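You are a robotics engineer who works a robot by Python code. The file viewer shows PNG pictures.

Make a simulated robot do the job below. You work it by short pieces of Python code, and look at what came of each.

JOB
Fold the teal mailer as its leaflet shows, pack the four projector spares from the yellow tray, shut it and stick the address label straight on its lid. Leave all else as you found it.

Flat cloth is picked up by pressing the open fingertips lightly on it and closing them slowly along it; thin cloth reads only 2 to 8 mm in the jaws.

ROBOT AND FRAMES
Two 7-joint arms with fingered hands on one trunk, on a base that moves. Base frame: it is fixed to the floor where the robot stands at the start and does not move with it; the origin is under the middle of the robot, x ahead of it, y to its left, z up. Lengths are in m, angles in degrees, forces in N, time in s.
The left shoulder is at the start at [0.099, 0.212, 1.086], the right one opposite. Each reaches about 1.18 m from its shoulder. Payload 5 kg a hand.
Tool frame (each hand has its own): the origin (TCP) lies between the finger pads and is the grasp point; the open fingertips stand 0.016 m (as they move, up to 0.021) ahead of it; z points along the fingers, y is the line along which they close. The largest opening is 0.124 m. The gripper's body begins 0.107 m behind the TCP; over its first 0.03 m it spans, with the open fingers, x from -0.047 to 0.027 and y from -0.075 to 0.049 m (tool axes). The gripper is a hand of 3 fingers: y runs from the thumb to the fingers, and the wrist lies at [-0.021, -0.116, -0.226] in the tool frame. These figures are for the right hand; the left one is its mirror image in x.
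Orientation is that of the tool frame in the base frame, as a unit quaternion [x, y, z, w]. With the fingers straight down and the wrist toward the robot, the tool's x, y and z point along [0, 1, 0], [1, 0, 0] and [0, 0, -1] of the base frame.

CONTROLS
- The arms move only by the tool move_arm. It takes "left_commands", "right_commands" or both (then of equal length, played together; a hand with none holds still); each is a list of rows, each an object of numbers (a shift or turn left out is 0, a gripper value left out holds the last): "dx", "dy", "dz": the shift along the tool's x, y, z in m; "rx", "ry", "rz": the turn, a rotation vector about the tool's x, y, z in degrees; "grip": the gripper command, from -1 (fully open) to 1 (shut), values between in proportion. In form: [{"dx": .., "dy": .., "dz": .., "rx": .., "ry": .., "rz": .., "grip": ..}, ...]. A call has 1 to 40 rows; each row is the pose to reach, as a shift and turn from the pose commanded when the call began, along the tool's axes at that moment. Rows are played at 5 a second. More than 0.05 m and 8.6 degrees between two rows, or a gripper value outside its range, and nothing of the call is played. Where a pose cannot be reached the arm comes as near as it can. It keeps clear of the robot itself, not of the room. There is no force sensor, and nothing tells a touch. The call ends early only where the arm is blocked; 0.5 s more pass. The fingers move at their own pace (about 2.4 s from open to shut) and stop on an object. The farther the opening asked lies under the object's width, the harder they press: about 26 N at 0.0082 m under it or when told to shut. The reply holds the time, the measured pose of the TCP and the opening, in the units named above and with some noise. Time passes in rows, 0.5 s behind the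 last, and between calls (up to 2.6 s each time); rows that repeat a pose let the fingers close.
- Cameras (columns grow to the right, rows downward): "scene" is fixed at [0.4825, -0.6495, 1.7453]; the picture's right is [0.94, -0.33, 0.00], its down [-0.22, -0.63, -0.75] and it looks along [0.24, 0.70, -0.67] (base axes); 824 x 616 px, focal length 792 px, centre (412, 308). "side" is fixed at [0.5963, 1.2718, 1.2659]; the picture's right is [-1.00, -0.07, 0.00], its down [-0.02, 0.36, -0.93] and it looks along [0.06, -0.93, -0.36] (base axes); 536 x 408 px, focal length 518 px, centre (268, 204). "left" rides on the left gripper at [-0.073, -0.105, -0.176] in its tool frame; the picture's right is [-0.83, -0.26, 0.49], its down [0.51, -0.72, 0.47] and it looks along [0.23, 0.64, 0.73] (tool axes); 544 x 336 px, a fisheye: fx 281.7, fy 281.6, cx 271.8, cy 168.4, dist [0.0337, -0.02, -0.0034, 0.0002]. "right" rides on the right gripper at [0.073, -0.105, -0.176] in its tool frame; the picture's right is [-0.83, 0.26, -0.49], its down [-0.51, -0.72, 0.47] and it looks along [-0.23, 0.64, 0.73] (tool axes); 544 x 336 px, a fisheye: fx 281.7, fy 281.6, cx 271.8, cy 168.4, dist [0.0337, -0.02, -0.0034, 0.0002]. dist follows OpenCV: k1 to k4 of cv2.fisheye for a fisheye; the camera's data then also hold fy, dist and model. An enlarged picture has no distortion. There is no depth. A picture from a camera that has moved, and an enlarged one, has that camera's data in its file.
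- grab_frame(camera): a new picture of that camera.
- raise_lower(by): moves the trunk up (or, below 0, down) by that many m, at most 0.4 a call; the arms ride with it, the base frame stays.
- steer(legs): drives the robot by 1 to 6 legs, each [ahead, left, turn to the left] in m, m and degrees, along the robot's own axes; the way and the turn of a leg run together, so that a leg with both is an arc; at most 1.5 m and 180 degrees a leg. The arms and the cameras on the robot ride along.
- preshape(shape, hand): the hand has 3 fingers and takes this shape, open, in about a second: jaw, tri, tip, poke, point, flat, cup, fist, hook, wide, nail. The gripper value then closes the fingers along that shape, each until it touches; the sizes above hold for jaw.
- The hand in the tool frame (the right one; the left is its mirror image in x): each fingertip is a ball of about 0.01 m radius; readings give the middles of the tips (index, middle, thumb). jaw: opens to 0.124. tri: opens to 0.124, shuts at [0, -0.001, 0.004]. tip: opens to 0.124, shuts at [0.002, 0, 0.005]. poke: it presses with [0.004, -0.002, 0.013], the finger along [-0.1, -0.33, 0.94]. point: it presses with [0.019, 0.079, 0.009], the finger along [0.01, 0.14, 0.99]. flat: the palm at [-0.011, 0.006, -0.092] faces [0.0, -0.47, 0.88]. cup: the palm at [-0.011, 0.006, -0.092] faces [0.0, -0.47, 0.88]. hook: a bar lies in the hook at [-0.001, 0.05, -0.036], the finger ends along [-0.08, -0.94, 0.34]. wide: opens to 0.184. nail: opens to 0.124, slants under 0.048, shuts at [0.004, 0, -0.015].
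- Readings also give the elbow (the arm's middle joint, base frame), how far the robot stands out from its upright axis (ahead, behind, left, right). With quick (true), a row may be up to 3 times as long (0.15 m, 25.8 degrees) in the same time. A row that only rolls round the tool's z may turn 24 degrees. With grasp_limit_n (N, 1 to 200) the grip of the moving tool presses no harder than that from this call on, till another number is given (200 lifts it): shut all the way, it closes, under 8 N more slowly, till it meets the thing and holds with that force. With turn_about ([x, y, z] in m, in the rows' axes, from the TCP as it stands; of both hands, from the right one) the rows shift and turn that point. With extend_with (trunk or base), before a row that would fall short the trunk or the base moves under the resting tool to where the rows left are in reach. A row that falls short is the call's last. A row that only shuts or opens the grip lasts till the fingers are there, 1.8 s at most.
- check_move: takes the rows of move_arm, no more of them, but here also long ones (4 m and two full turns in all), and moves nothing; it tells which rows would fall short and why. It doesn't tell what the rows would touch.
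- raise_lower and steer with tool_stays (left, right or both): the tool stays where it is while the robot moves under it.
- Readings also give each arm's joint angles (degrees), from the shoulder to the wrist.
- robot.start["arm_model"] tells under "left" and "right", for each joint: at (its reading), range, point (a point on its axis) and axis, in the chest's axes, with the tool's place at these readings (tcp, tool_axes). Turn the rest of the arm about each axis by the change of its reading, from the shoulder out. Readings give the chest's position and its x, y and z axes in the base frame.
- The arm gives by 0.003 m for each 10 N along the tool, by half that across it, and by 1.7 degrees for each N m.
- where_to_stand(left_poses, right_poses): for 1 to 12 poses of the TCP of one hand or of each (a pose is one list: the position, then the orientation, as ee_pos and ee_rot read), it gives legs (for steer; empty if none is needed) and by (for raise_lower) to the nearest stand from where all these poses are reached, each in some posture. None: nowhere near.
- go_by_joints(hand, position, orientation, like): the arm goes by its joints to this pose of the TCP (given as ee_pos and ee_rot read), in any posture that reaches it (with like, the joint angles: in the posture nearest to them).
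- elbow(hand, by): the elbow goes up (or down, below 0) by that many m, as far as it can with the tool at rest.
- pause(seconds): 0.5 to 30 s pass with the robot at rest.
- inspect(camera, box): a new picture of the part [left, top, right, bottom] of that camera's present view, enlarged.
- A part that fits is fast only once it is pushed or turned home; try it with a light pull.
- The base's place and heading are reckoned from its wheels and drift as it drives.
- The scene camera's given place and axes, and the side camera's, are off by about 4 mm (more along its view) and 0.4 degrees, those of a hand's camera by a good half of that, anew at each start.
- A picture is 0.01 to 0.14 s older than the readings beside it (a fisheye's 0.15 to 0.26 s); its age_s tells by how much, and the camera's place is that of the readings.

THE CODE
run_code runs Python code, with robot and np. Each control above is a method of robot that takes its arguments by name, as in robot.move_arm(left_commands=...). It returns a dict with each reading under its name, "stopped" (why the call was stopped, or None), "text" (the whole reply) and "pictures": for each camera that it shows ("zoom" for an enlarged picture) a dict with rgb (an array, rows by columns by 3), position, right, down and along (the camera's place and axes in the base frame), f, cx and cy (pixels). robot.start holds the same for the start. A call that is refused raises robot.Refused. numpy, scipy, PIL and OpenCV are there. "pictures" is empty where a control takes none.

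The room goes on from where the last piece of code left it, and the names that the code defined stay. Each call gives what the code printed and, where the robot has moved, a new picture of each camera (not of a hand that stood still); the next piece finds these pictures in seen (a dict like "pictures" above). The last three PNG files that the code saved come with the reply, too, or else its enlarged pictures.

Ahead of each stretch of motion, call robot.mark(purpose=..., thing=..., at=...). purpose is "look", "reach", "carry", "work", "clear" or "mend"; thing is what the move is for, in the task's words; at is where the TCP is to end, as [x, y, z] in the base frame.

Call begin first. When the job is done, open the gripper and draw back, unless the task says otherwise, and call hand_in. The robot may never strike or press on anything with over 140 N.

Request:
begin()

```text
The code runs in /workdir/runs/start0.
t: 0.0
left_ee_pos: [0.5911, 0.3667, 1.1178]
left_ee_rot: [0.707, 0.707, 0.0, 0.0]
left_width: 0.1236
left_shape: jaw
left_fingertips: [[-0.0091, 0.0707, 0.0046], [0.016, 0.0702, 0.0049], [-0.0003, -0.0721, 0.0017]]
left_joint angles: [97.3, 61.6, -13.4, 125.3, 75.2, -115.1, 41.3]
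left_elbow: [0.3202, 0.6286, 1.0032]
right_ee_pos: [0.5458, -0.4789, 1.0365]
right_ee_rot: [0.707, 0.707, 0.0, 0.0]
right_width: 0.1236
right_shape: jaw
right_fingertips: [[0.0093, 0.071, 0.0038], [-0.0163, 0.0721, 0.0054], [-0.0007, -0.0723, 0.0026]]
right_joint angles: [100.4, 101.6, -42.2, 127.4, -90.5, 72.3, -149.2]
right_elbow: [0.0447, -0.6864, 1.1403]
trunk travel left (down, up): [-0.275, 0.288]
robot x, y, heading: [-0.0013, -0.0029, 0.3]
stands out: [0.686, 0.297, 0.726, 0.771]
chest position: [0.0835, 0.0001, 1.0972]
chest axes: [[0.8074, 0.0, -0.59], [0.0, 1.0, 0.0], [0.59, 0.0, 0.8074]]
at 0 s; pictures: scene, right, left, side
```

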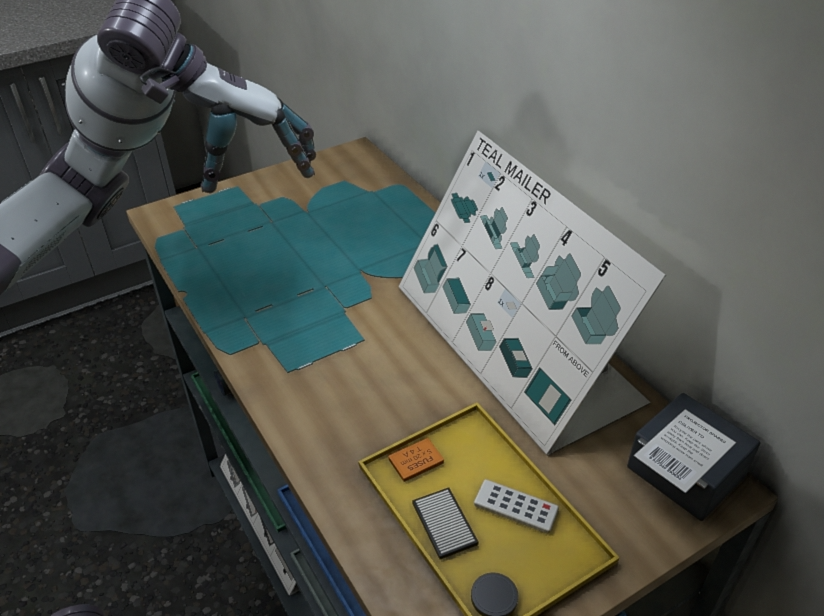

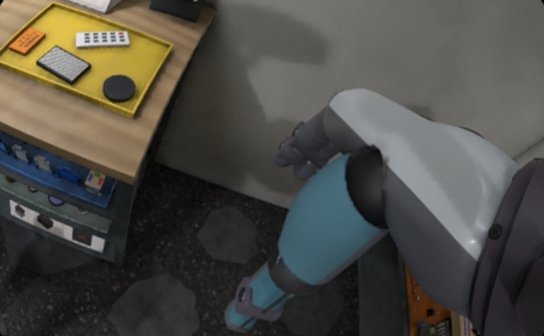

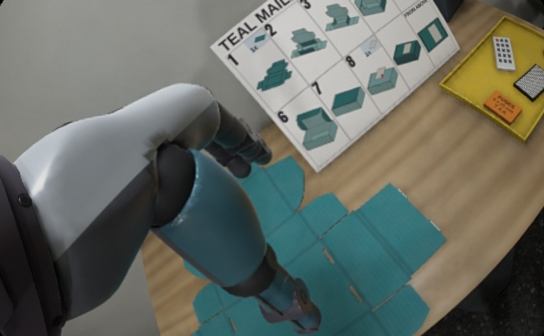

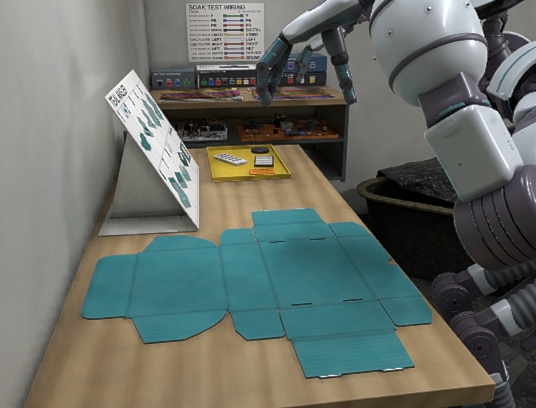

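```python
from PIL import Image
import json
print(robot.start.keys())
def save(p,name):
    Image.fromarray(p['rgb']).save(name)
r=robot.inspect(camera='scene',box=[390,120,680,460]); z=r['pictures']['zoom']; print(z['rgb'].shape); save(z,'a.png')
r=robot.inspect(camera='scene',box=[410,140,550,280]); z=r['pictures']['zoom']; print(z['rgb'].shape); save(z,'b.png')
r=robot.inspect(camera='scene',box=[500,220,640,360]); z=r['pictures']['zoom']; print(z['rgb'].shape); save(z,'c.png')
print(r['text'])
print(robot.start['arm_model'])
```

```text
dict_keys(['stopped', 'text', 't', 'left_ee_pos', 'left_ee_rot', 'left_width', 'left_shape', 'left_fingertips', 'left_joint angles', 'left_elbow', 'right_ee_pos', 'right_ee_rot', 'right_width', 'right_shape', 'right_fingertips', 'right_joint angles', 'right_elbow', 'trunk travel left (down, up)', 'robot x, y, heading', 'stands out', 'chest position', 'chest axes', 'pictures', 'arm_model'])
(616, 824, 3)
(616, 824, 3)
(616, 824, 3)
4.40 times; it has an f, cx and cy of its own
{'left': {'at': [97.27, 61.63, -13.37, 125.29, 75.2, -115.07, 41.33], 'range': [[-66.0, 170.0], [-23.0, 147.0], [-147.0, 147.0], [2.0, 144.0], [-164.0, 164.0], [-115.0, 115.0], [-172.0, 172.0]], 'point': [[0.02, 0.1279, 0.0], [0.02, 0.2117, 0.0], [0.0876, 0.338, 0.0086], [0.2483, 0.6287, 0.0644], [0.2343, 0.5677, 0.196], [0.1718, 0.3881, 0.4285], [0.2245, 0.3881, 0.4125]], 'axis': [[0.0, -1.0, 0.0], [-0.1266, 0.0, 0.992], [-0.4713, -0.8799, -0.0602], [0.8784, -0.4623, -0.121], [0.2081, 0.598, -0.774], [-0.1915, -0.7511, -0.6318], [-0.957, 0.0, 0.29]], 'slides': [False, False, False, False, False, False, False], 'tcp': [0.3983, 0.3668, 0.3146], 'tool_axes': [[-0.0001, 1.0, -0.0003], [0.8076, 0.0003, 0.5898], [0.5898, -0.0002, -0.8076]]}, 'right': {'at': [100.4, 101.57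, -42.19, 127.43, -90.48, 72.33, -149.21], 'range': [[-66.0, 170.0], [-23.0, 147.0], [-147.0, 147.0], [2.0, 144.0], [-164.0, 164.0], [-115.0, 115.0], [-172.0, 172.0]], 'point': [[0.02, -0.128, 0.0], [0.02, -0.2117, 0.0], [-0.0083, -0.3523, -0.0052], [-0.0559, -0.6853, 0.0131], [0.0242, -0.6471, 0.1288], [0.1827, -0.5004, 0.3375], [0.2353, -0.5004, 0.3216]], 'axis': [[0.0, -1.0, 0.0], [0.1805, 0.0, -0.9836], [-0.1972, -0.9797, -0.0362], [-0.8352, 0.1485, 0.5296], [0.5276, 0.4885, 0.695], [-0.1485, 0.8586, -0.4907], [0.9571, -0.0001, -0.2898]], 'slides': [False, False, False, False, False, False, False], 'tcp': [0.4092, -0.4791, 0.2237], 'tool_axes': [[-0.0001, 1.0, -0.0009], [0.8074, 0.0006, 0.59], [0.59, -0.0006, -0.8074]]}}
at 0 s; pictures: a.png, b.png, c.png
```

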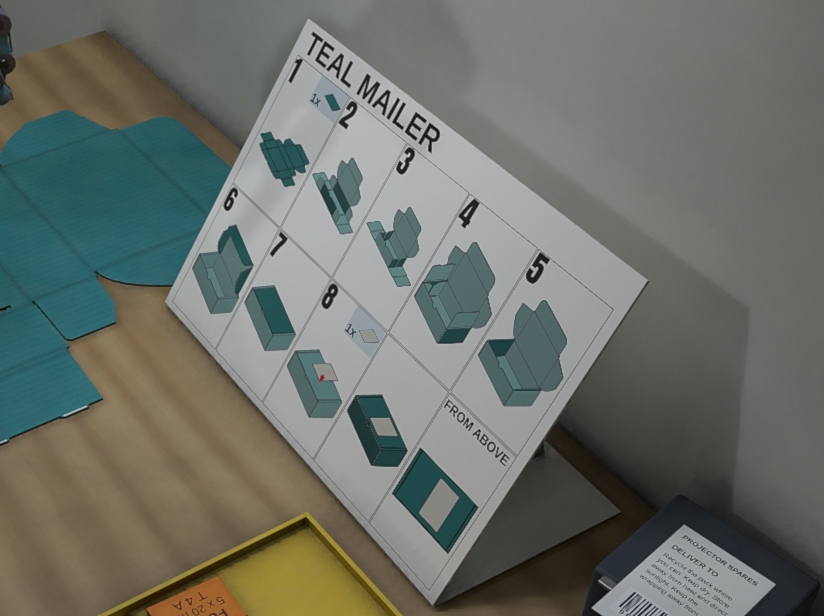

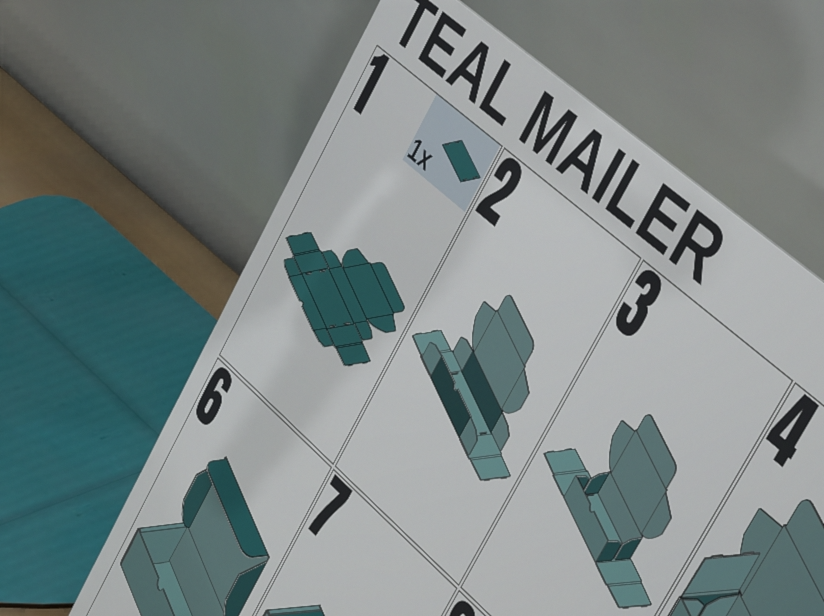

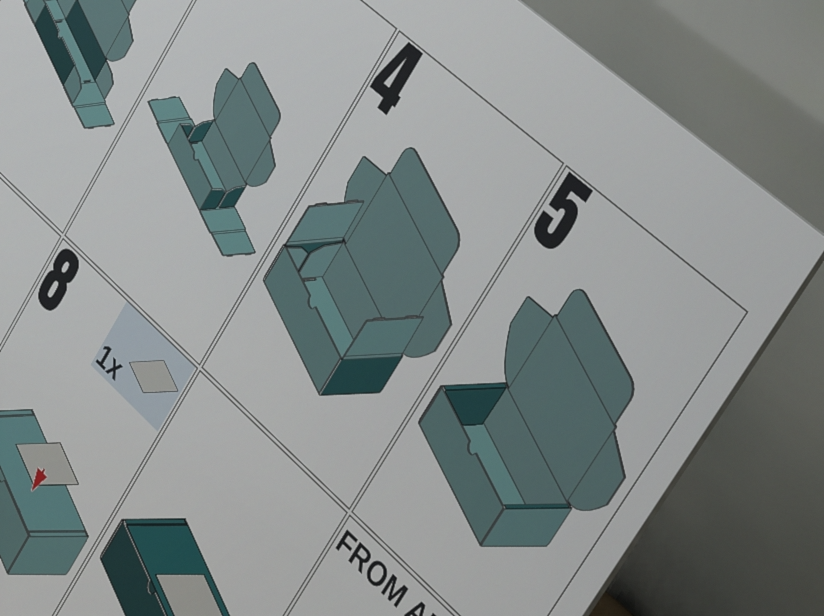

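```python
import cv2
def proj(p,P):
    P=np.asarray(P,float); d=P-np.array(p['position'])
    x=d@np.array(p['right']); y=d@np.array(p['down']); zz=d@np.array(p['along'])
    if p.get('dist') is not None and 'fish' in str(p.get('model','')):
        r=np.hypot(x,y); th=np.arctan2(r,zz); k=p['dist']
        thd=th*(1+k[0]*th**2+k[1]*th**4+k[2]*th**6+k[3]*th**8)
        s=thd/np.maximum(r,1e-9)
        return np.stack([p['cx']+p['f']*x*s,p['cy']+p.get('fy',p['f'])*y*s],-1)
    return np.stack([p['cx']+p['f']*x/zz,p['cy']+p['f']*y/zz],-1)
def ray(p,u,v):
    x=(u-p['cx'])/p['f']; y=(v-p['cy'])/p.get('fy',p['f']) if p.get('fy') else (v-p['cy'])/p['f']
    if p.get('dist') is not None and 'fish' in str(p.get('model','')):
        thd=np.hypot(x,y); k=p['dist']; th=thd
        for i in range(20):
            th=thd/(1+k[0]*th**2+k[1]*th**4+k[2]*th**6+k[3]*th**8)
        s=np.sin(th)/max(thd,1e-9)
        d=x*s*np.array(p['right'])+y*s*np.array(p['down'])+np.cos(th)*np.array(p['along'])
    else:
        d=x*np.array(p['right'])+y*np.array(p['down'])+np.array(p['along'])
    return np.array(p['position']),d/np.linalg.norm(d)
def onz(p,u,v,z):
    o,d=ray(p,u,v); return o+d*(z-o[2])/d[2]
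def tri(*obs):
    A=np.zeros((3,3));b=np.zeros(3);R=[]
    for p,u,v in obs:
        o,d=ray(p,u,v);M=np.eye(3)-np.outer(d,d);A+=M;b+=M@o;R.append((o,M))
    X=np.linalg.solve(A,b)
    return X,[round(float(np.linalg.norm(M@(X-o))),4) for o,M in R]
S0=robot.start['pictures']
for k,p in S0.items(): print(k,{a:b for a,b in p.items() if a!='rgb'})
print({a:b for a,b in z.items() if a!='rgb'})
sc=S0['scene']; sd=S0['side']
for a,b in [((477,130),(134,69)),((399,288),(197,231)),((549,455),(199,168)),((664,274),(104,97))]:
    print(tri((sc,*a),(sd,*b)))
```

```text
scene {'position': array([ 0.4825, -0.6495,  1.7453]), 'right': array([ 0.945 , -0.3272,  0.    ]), 'down': array([-0.2179, -0.6294, -0.7459]), 'along': array([ 0.244 ,  0.7048, -0.6661]), 'f': 792.3, 'cx': 412.0, 'cy': 308.0, 'age_s': 0.052}
right {'position': array([ 0.4388, -0.4069,  1.2119]), 'right': array([ 0.2601, -0.8307,  0.4922]), 'down': array([-0.7224, -0.5057, -0.4718]), 'along': array([ 0.6407, -0.2329, -0.7315]), 'f': 281.7, 'cx': 271.8, 'cy': 168.4, 'fy': 281.6, 'dist': array([ 0.0337, -0.02  , -0.0034,  0.0002]), 'model': 'fisheye', 'age_s': 0.196}
left {'position': array([0.4861, 0.2937, 1.2932]), 'right': array([-0.2623, -0.8306, -0.4912]), 'down': array([-0.7218,  0.5067, -0.4714]), 'along': array([ 0.6405,  0.2308, -0.7325]), 'f': 281.7, 'cx': 271.8, 'cy': 168.4, 'fy': 281.6, 'dist': array([ 0.0337, -0.02  , -0.0034,  0.0002]), 'model': 'fisheye', 'age_s': 0.177}
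side {'position': array([0.5963, 1.2718, 1.2659]), 'right': array([-0.9978, -0.0655,  0.    ]), 'down': array([-0.0235,  0.3585, -0.9332]), 'along': array([ 0.0612, -0.9312, -0.3593]), 'f': 518.2, 'cx': 268.0, 'cy': 204.0, 'age_s': 0.039}
{'position': array([ 0.4825, -0.6495,  1.7453]), 'right': array([ 0.945 , -0.3272,  0.    ]), 'down': array([-0.2179, -0.6294, -0.7459]), 'along': array([ 0.244 ,  0.7048, -0.6661]), 'f': 3486.0, 'cx': -283.2, 'cy': 387.2, 'age_s': 0.052}
(array([0.9117094 , 0.30732612, 1.15864316]), [0.0056, 0.0056])
(array([0.80087628, 0.35087796, 0.85170452]), [0.0044, 0.0044])
(array([ 0.8797506 , -0.06376385,  0.85433321]), [0.0084, 0.0084])
(array([1.08006318, 0.02929802, 1.05742207]), [0.0026, 0.0026])
at 0 s; pictures: none, as the robot has not moved
```

```python
def zoom(cam,box):
    return robot.inspect(camera=cam,box=[int(b) for b in box])['pictures']['zoom']
def mosaic_scene(cam,x0,y0,x1,y1,k=5,base=None):
    # mosaic in pixel coords of the base camera, k times
    base=base or S0[cam]
    H,W=base['rgb'].shape[:2]
    tw,th=int(W/k),int(H/k)
    out=np.zeros((int((y1-y0)*k),int((x1-x0)*k),3),np.uint8)
    U,V=np.meshgrid(np.arange(out.shape[1]),np.arange(out.shape[0]))
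    u=x0+(U+0.5)/k; v=y0+(V+0.5)/k
    for yy in range(y0,y1,th-6):
        for xx in range(x0,x1,tw-6):
            xa=min(xx,W-tw); ya=min(yy,H-th)
            zp=zoom(cam,[xa,ya,xa+tw,ya+th])
            mu=((u-base['cx'])/base['f']*zp['f']+zp['cx']-0.5).astype(np.float32); mv=((v-base['cy'])/base['f']*zp['f']+zp['cy']-0.5).astype(np.float32)
            im=cv2.remap(zp['rgb'],mu,mv,cv2.INTER_LINEAR)
            m=(mu>2)&(mv>2)&(mu<zp['rgb'].shape[1]-3)&(mv<zp['rgb'].shape[0]-3)
            out[m]=im[m]
    return dict(rgb=out,position=base['position'],right=base['right'],down=base['down'],along=base['along'],f=base['f']*k,cx=(base['cx']-x0)*k,cy=(base['cy']-y0)*k)
ML=mosaic_scene('scene',390,120,680,460,k=6)
src=(np.float32([[477,130],[664,274],[549,455],[399,288]])-np.float32([390,120]))*6
dst=np.float32([[0,0],[1800,0],[1800,1200],[0,1200]])
Hm=cv2.getPerspectiveTransform(src,dst)
im=cv2.warpPerspective(ML['rgb'],Hm,(1800,1200),flags=cv2.INTER_CUBIC)
im=np.clip(im.astype(float)*1.35,0,255).astype(np.uint8)
Image.fromarray(im[130:680,:1100]).resize((1650,825)).save('a.png')
Image.fromarray(im[130:680,700:]).resize((1650,825)).save('b.png')
Image.fromarray(im[620:,:]).save('c.png')
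```

```text
at 0 s; pictures: a.png, b.png, c.png
```

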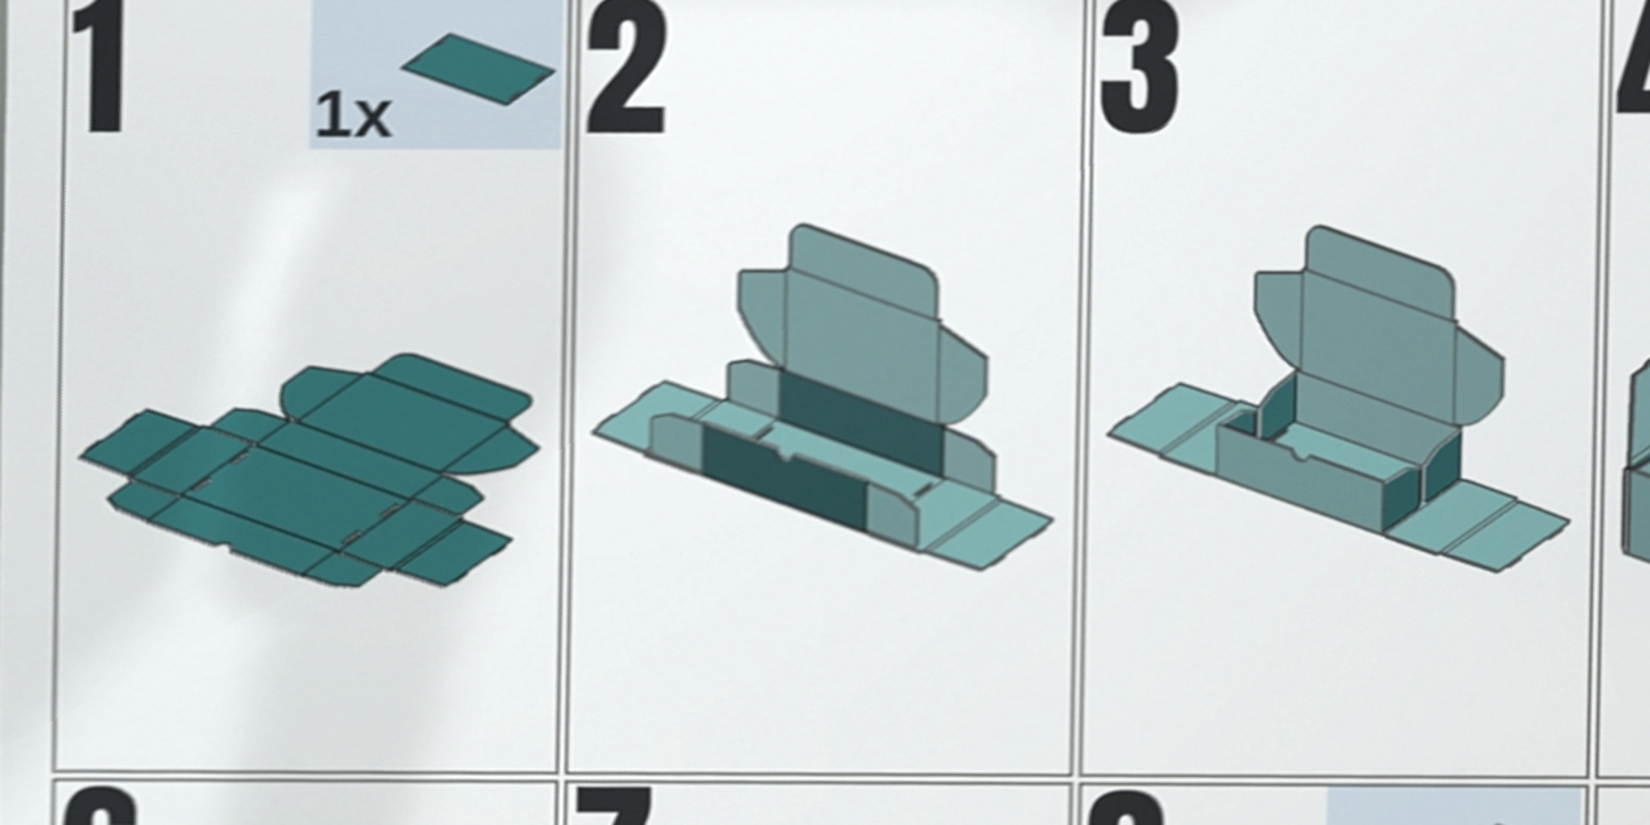

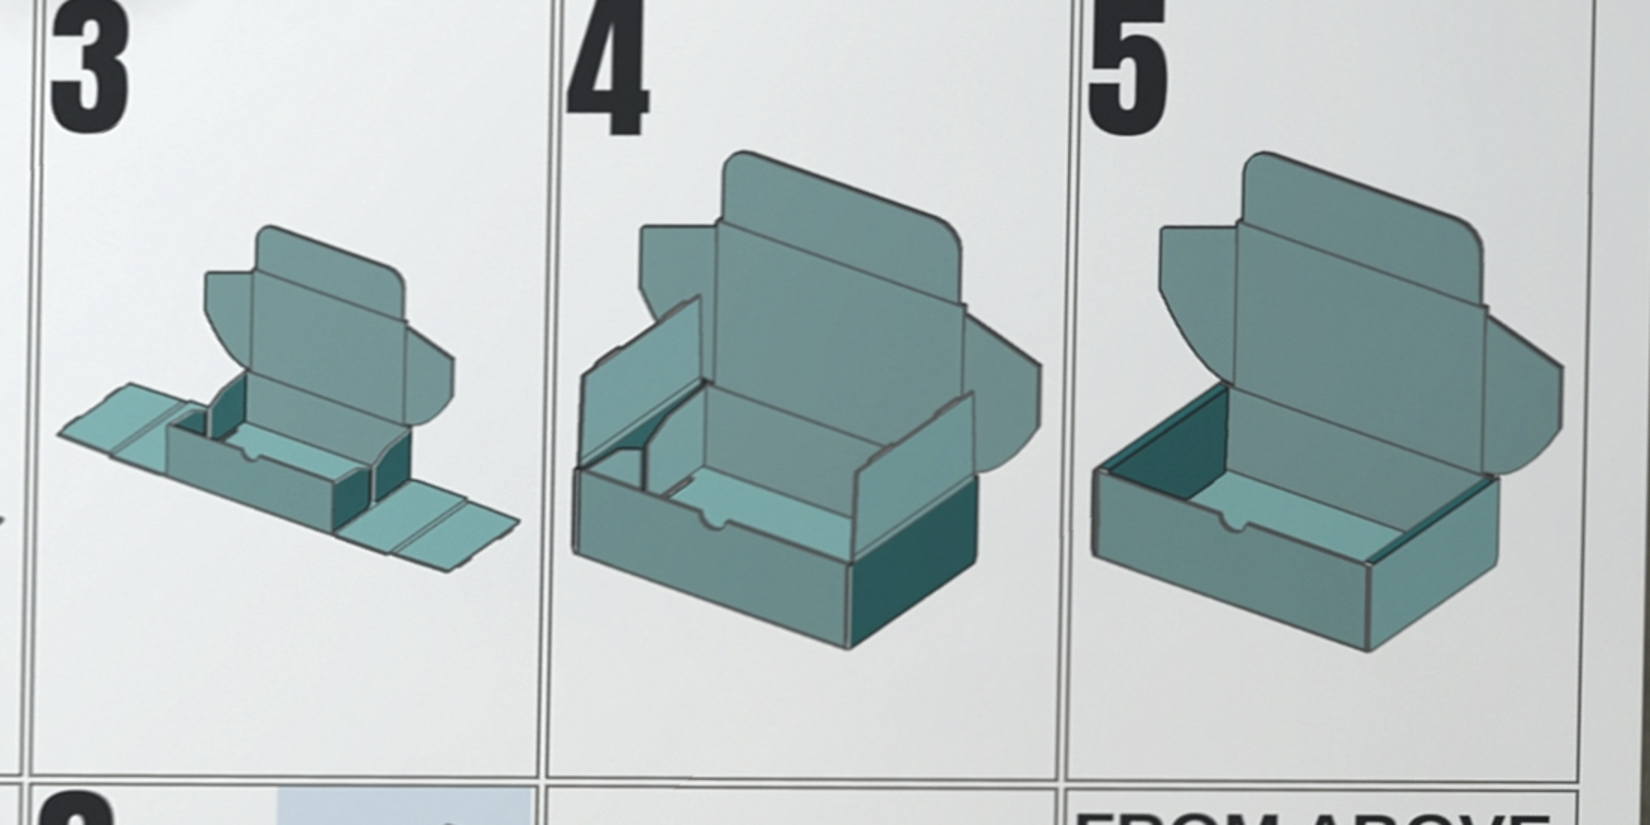

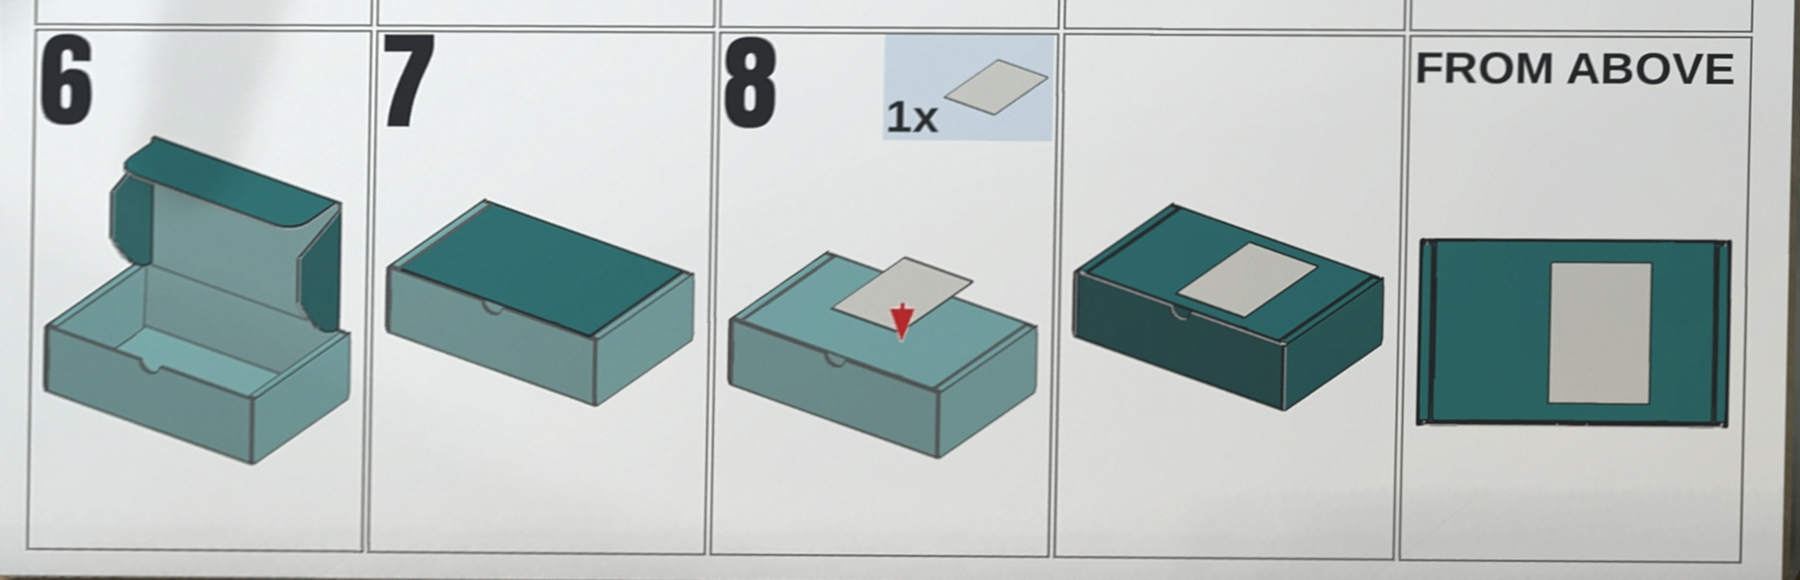

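```python
from PIL import ImageDraw
MS=mosaic_scene('scene',120,130,450,390,k=5)
MD=mosaic_scene('side',60,190,460,390,k=5)
save(MS,'a.png'); save(MD,'b.png')
def ortho(p,x0,x1,y0,y1,z,res=0.0005,grid=0.05,gain=1.3):
    # picture: up = +x, left = +y
    W=int((y1-y0)/res);H=int((x1-x0)/res)
    U,V=np.meshgrid(np.arange(W),np.arange(H))
    P=np.stack([x1-(V+.5)*res,y1-(U+.5)*res,np.full(U.shape,z)],-1)
    uv=(proj(p,P)-0.5).astype(np.float32)
    im=cv2.remap(p['rgb'],uv[...,0],uv[...,1],cv2.INTER_LINEAR)
    im=np.clip(im*float(gain),0,255).astype(np.uint8)
    I=Image.fromarray(im);d=ImageDraw.Draw(I)
    if grid:
        for x in np.arange(np.ceil(x0/grid)*grid,x1,grid):
            for y in np.arange(np.ceil(y0/grid)*grid,y1,grid):
                u=(y1-y)/res;v=(x1-x)/res
                d.line([u-4,v,u+4,v],fill=(255,0,0));d.line([u,v-4,u,v+4],fill=(255,0,0))
            d.text((2,(x1-x)/res-5),'%.2f'%x,fill=(255,255,0))
        for y in np.arange(np.ceil(y0/grid)*grid,y1,grid):
            d.text(((y1-y)/res-10,2),'%.2f'%y,fill=(255,255,0))
    return I
ortho(MS,0.4,1.05,0.15,0.8,0.85).save('c.png')
```

```text
at 0 s; pictures: a.png, b.png, c.png
```

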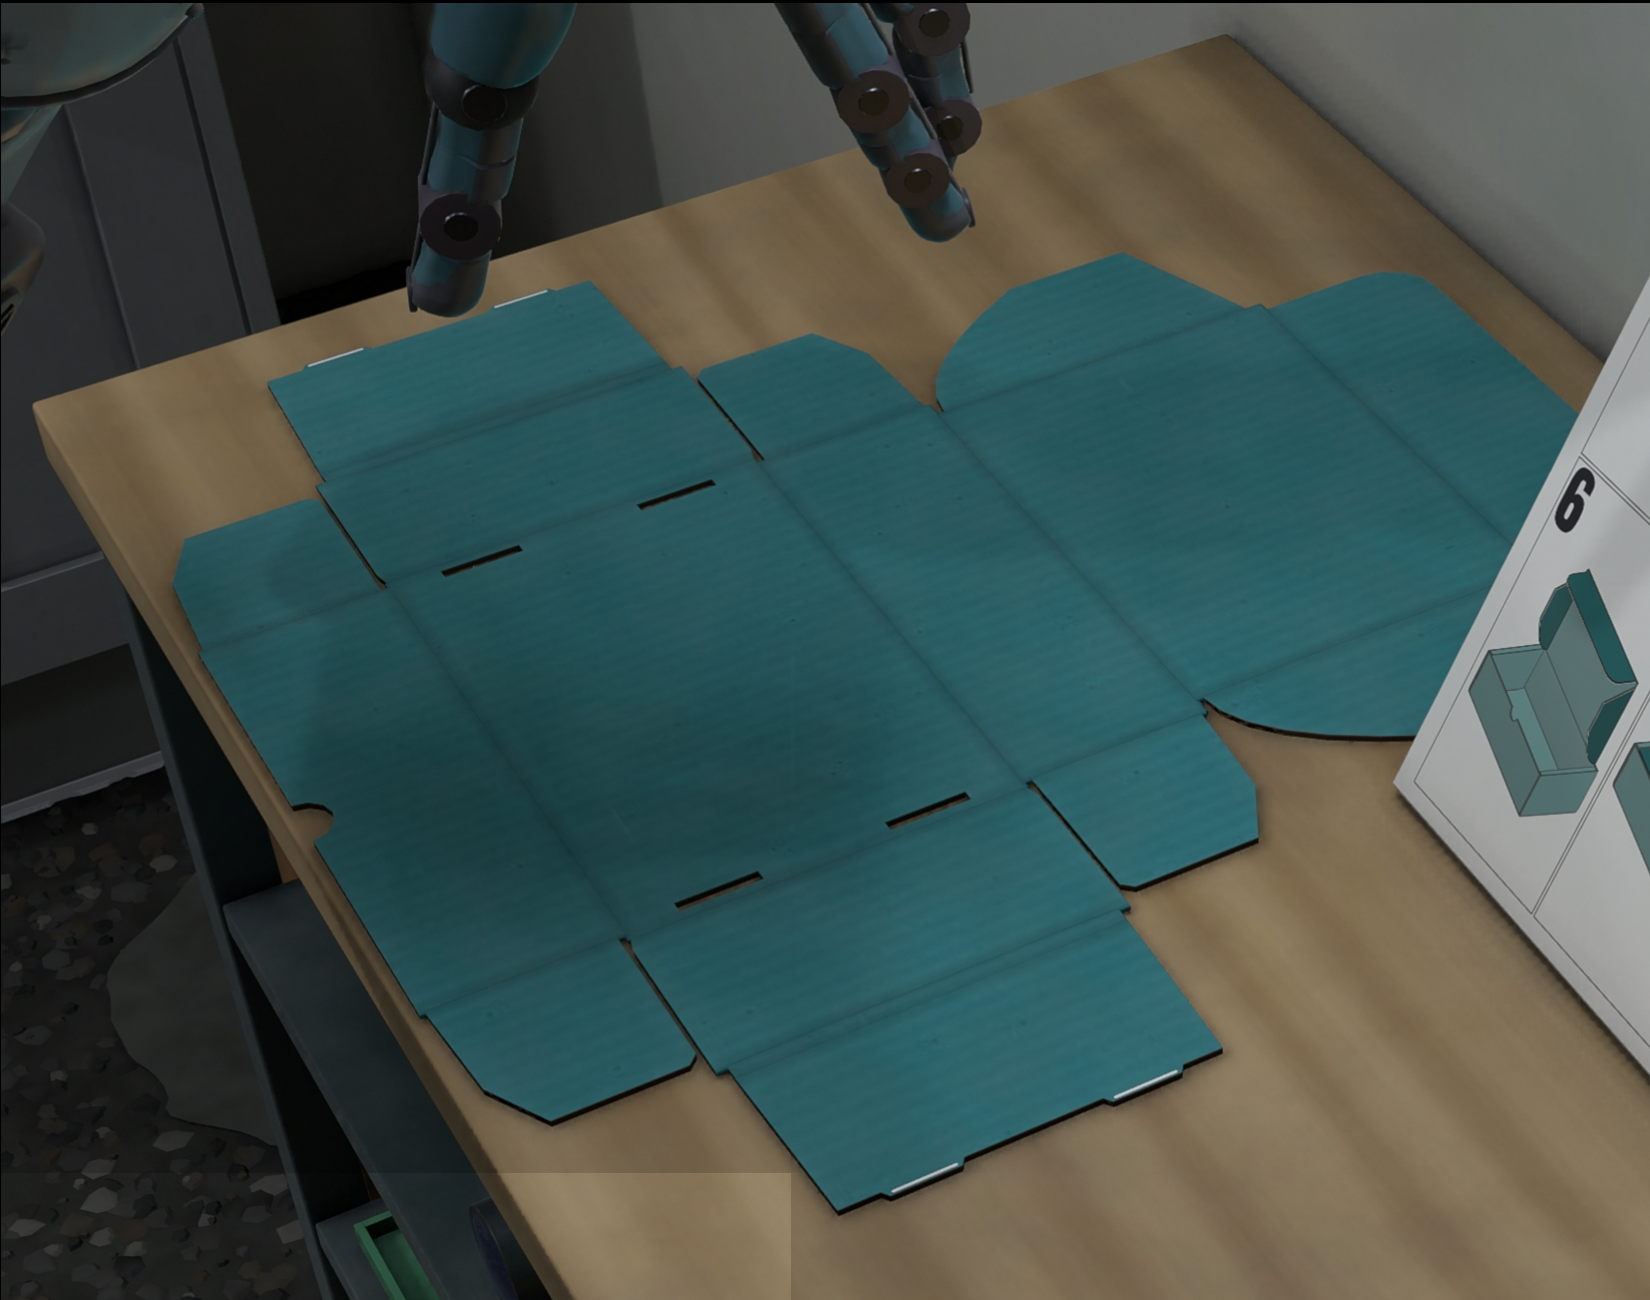

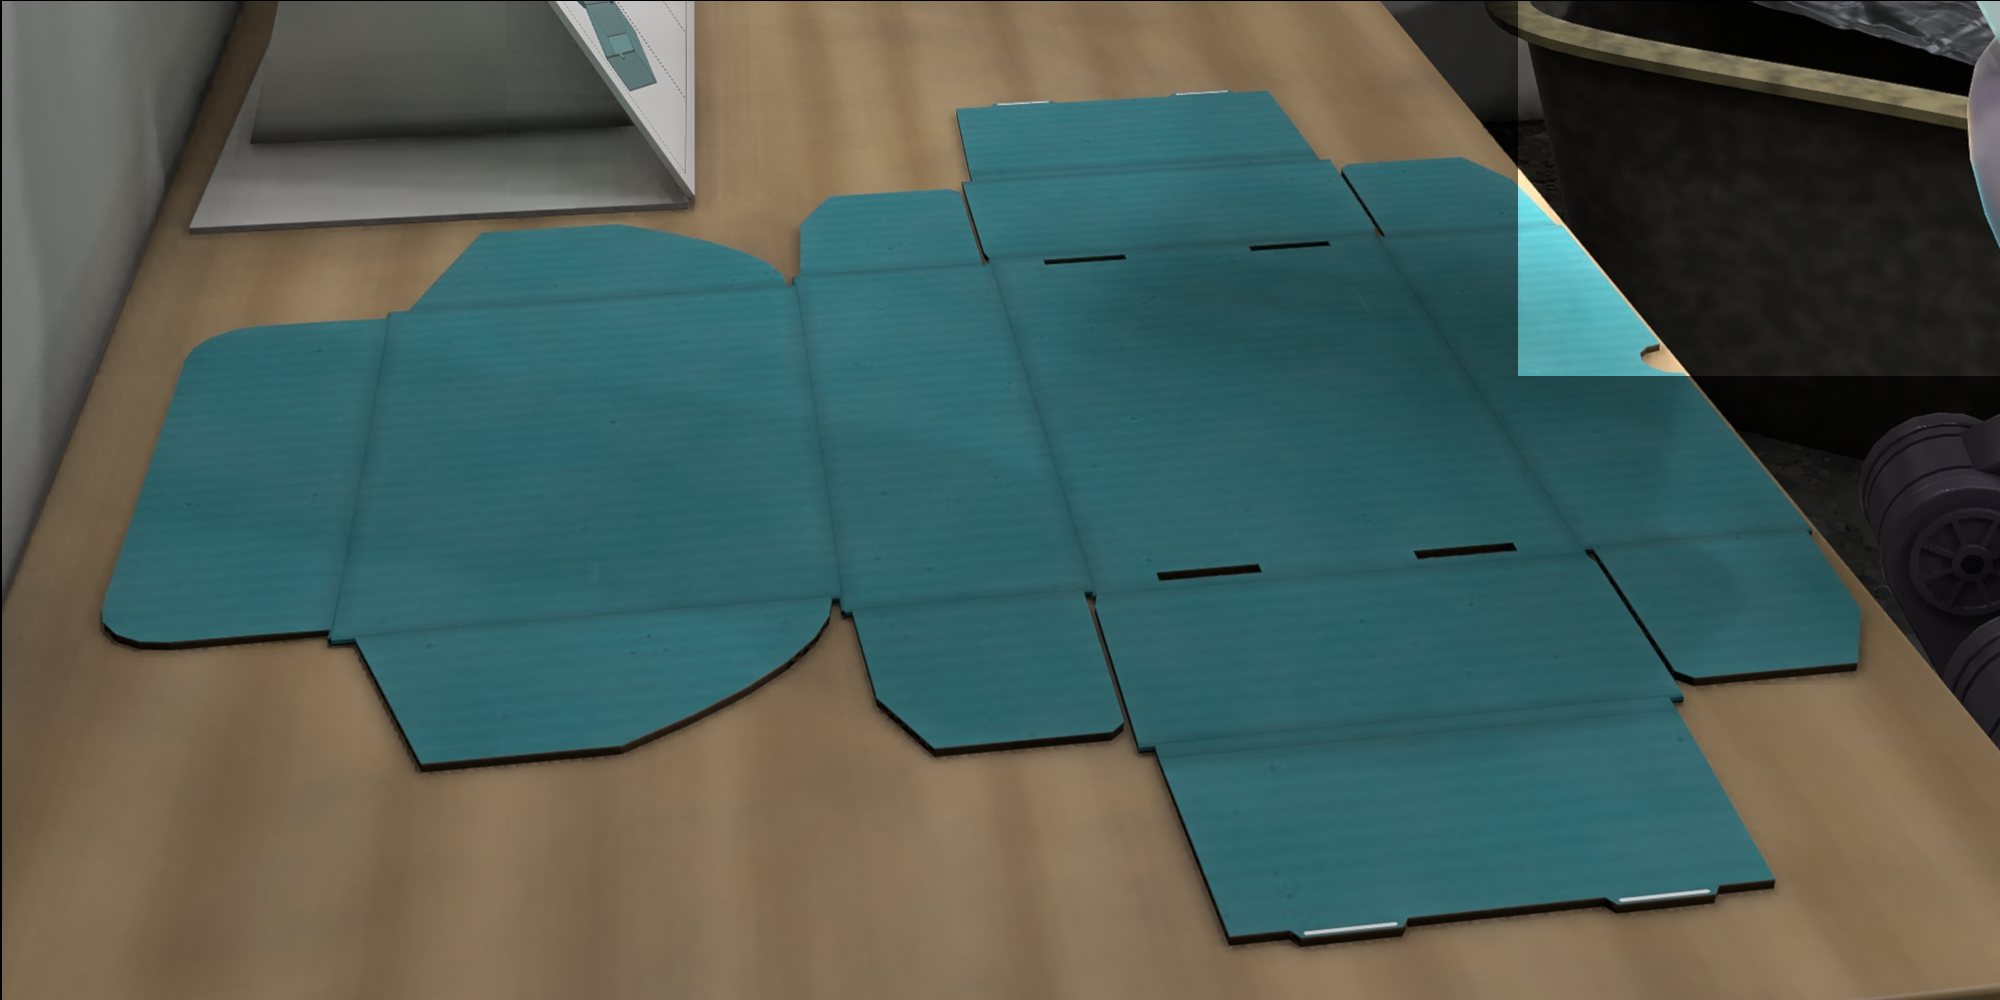

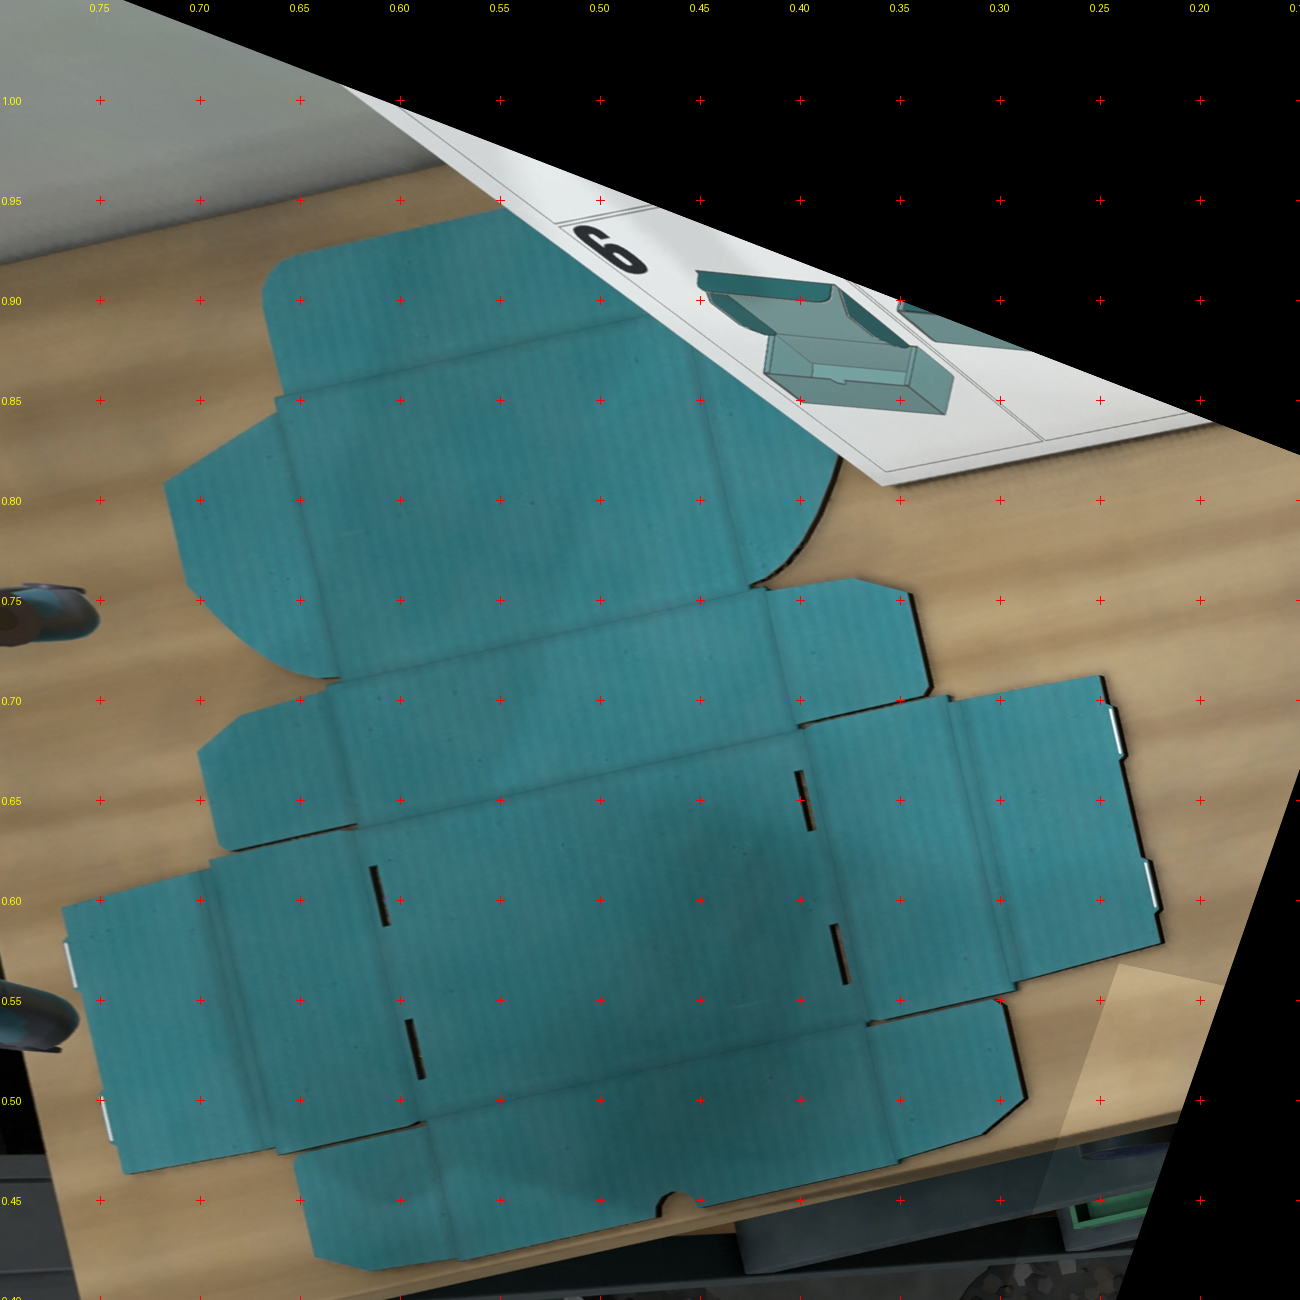

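```python
ZT=zoom('scene',[350,395,630,616]); save(ZT,'a.png')
ZL=zoom('scene',[615,385,785,525]); save(ZL,'b.png')
ZH=zoom('left',[290,170,460,336]); save(ZH,'c.png'); print({a:b for a,b in ZH.items() if a!='rgb'},ZH['rgb'].shape)
```

```text
{'position': array([0.4861, 0.2937, 1.2932]), 'right': array([-0.2623, -0.8306, -0.4912]), 'down': array([-0.7218,  0.5067, -0.4714]), 'along': array([ 0.6405,  0.2308, -0.7325]), 'f': 643.4, 'cx': -41.7, 'cy': 9.1, 'age_s': 0.177} (544, 544, 3)
at 0 s; pictures: a.png, b.png, c.png
```

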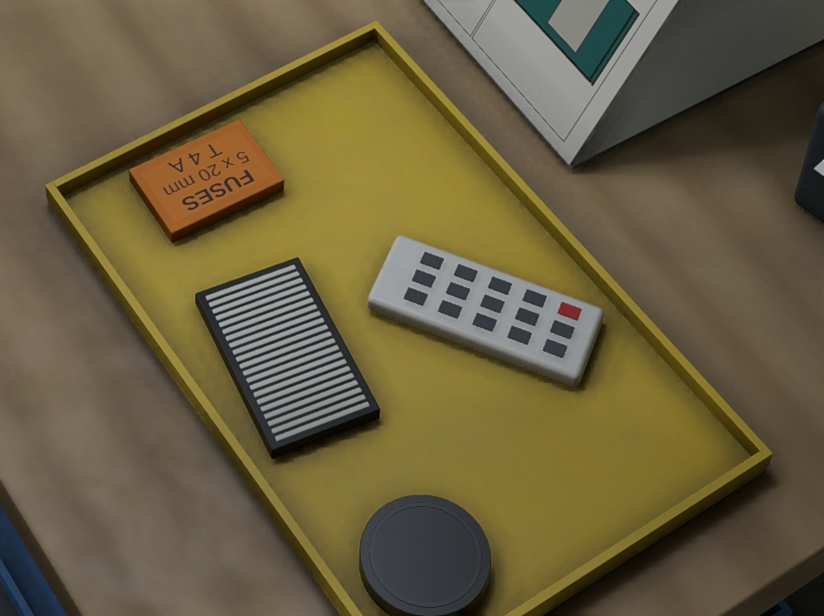

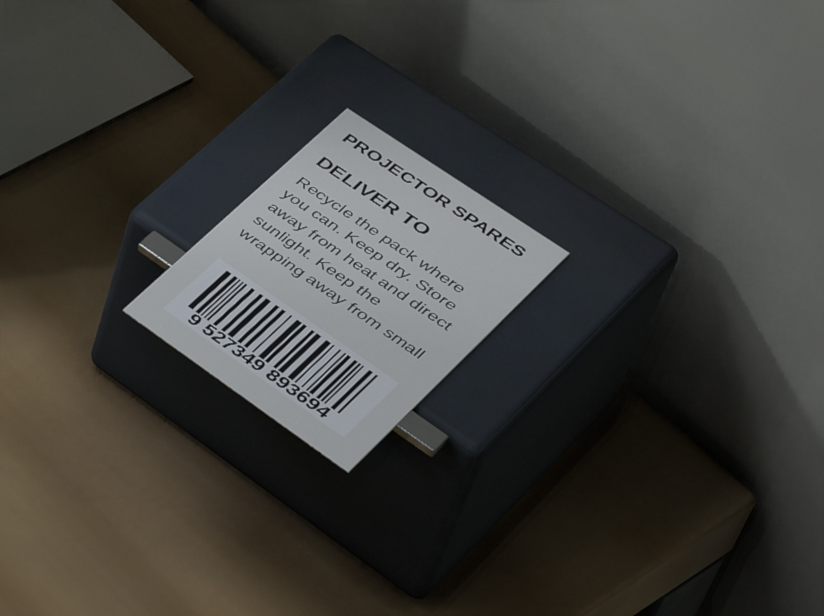

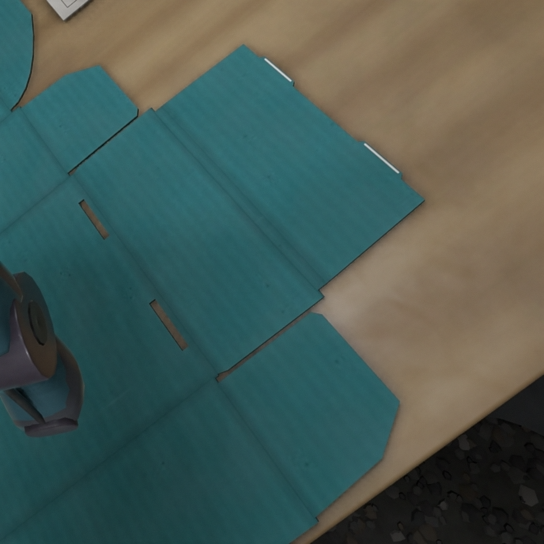

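```python
def up(p,k=2):
    im=np.clip(p['rgb']*1.5,0,255).astype(np.uint8)
    return Image.fromarray(im).resize((int(im.shape[1]*k),int(im.shape[0]*k)),Image.LANCZOS)
Z1=zoom('side',[245,30,375,125]); up(Z1,2.5).save('a.png')
Z2=zoom('scene',[190,90,330,200]); up(Z2,2).save('b.png')
Z3=zoom('left',[200,110,290,190]); Z4=zoom('left',[245,260,335,336])
I=Image.new('RGB',(1700,850)); I.paste(up(Z3,1.5),(0,0)); I.paste(up(Z4,1.5),(850,0)); I.save('c.png')
from scipy.spatial.transform import Rotation as Rot
st=robot.start
def tips(r,h):
    R=Rot.from_quat(r[h+'_ee_rot']); return np.array(r[h+'_ee_pos'])+R.apply(np.array(r[h+'_fingertips']))
T=tips(st,'left'); print(T); print(proj(Z1,T)*2.5, proj(Z2,T)*2, proj(Z3,T)*1.5, proj(Z4,T)*1.5+[850,0])
```

```text
[[0.6618 0.3576 1.1132]
 [0.6613 0.3827 1.1129]
 [0.519  0.3664 1.1161]]
[[ 204.86600322  717.9048396 ]
 [ 197.12525202  745.06291574]
 [1053.77367992  718.59587028]] [[1317.05145155  919.72304427]
 [1270.43868967  827.31170254]
 [ 215.71593988 1060.66131937]] [[ 550.53337153  484.34329673]
 [ 360.06415244  610.15653768]
 [ 919.52255057 2005.77707592]] [[ 996.99137765 -815.7747293 ]
 [ 825.05311596 -702.20199534]
 [1330.0811983   557.63710342]]
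at 0 s; pictures: a.png, b.png, c.png
```

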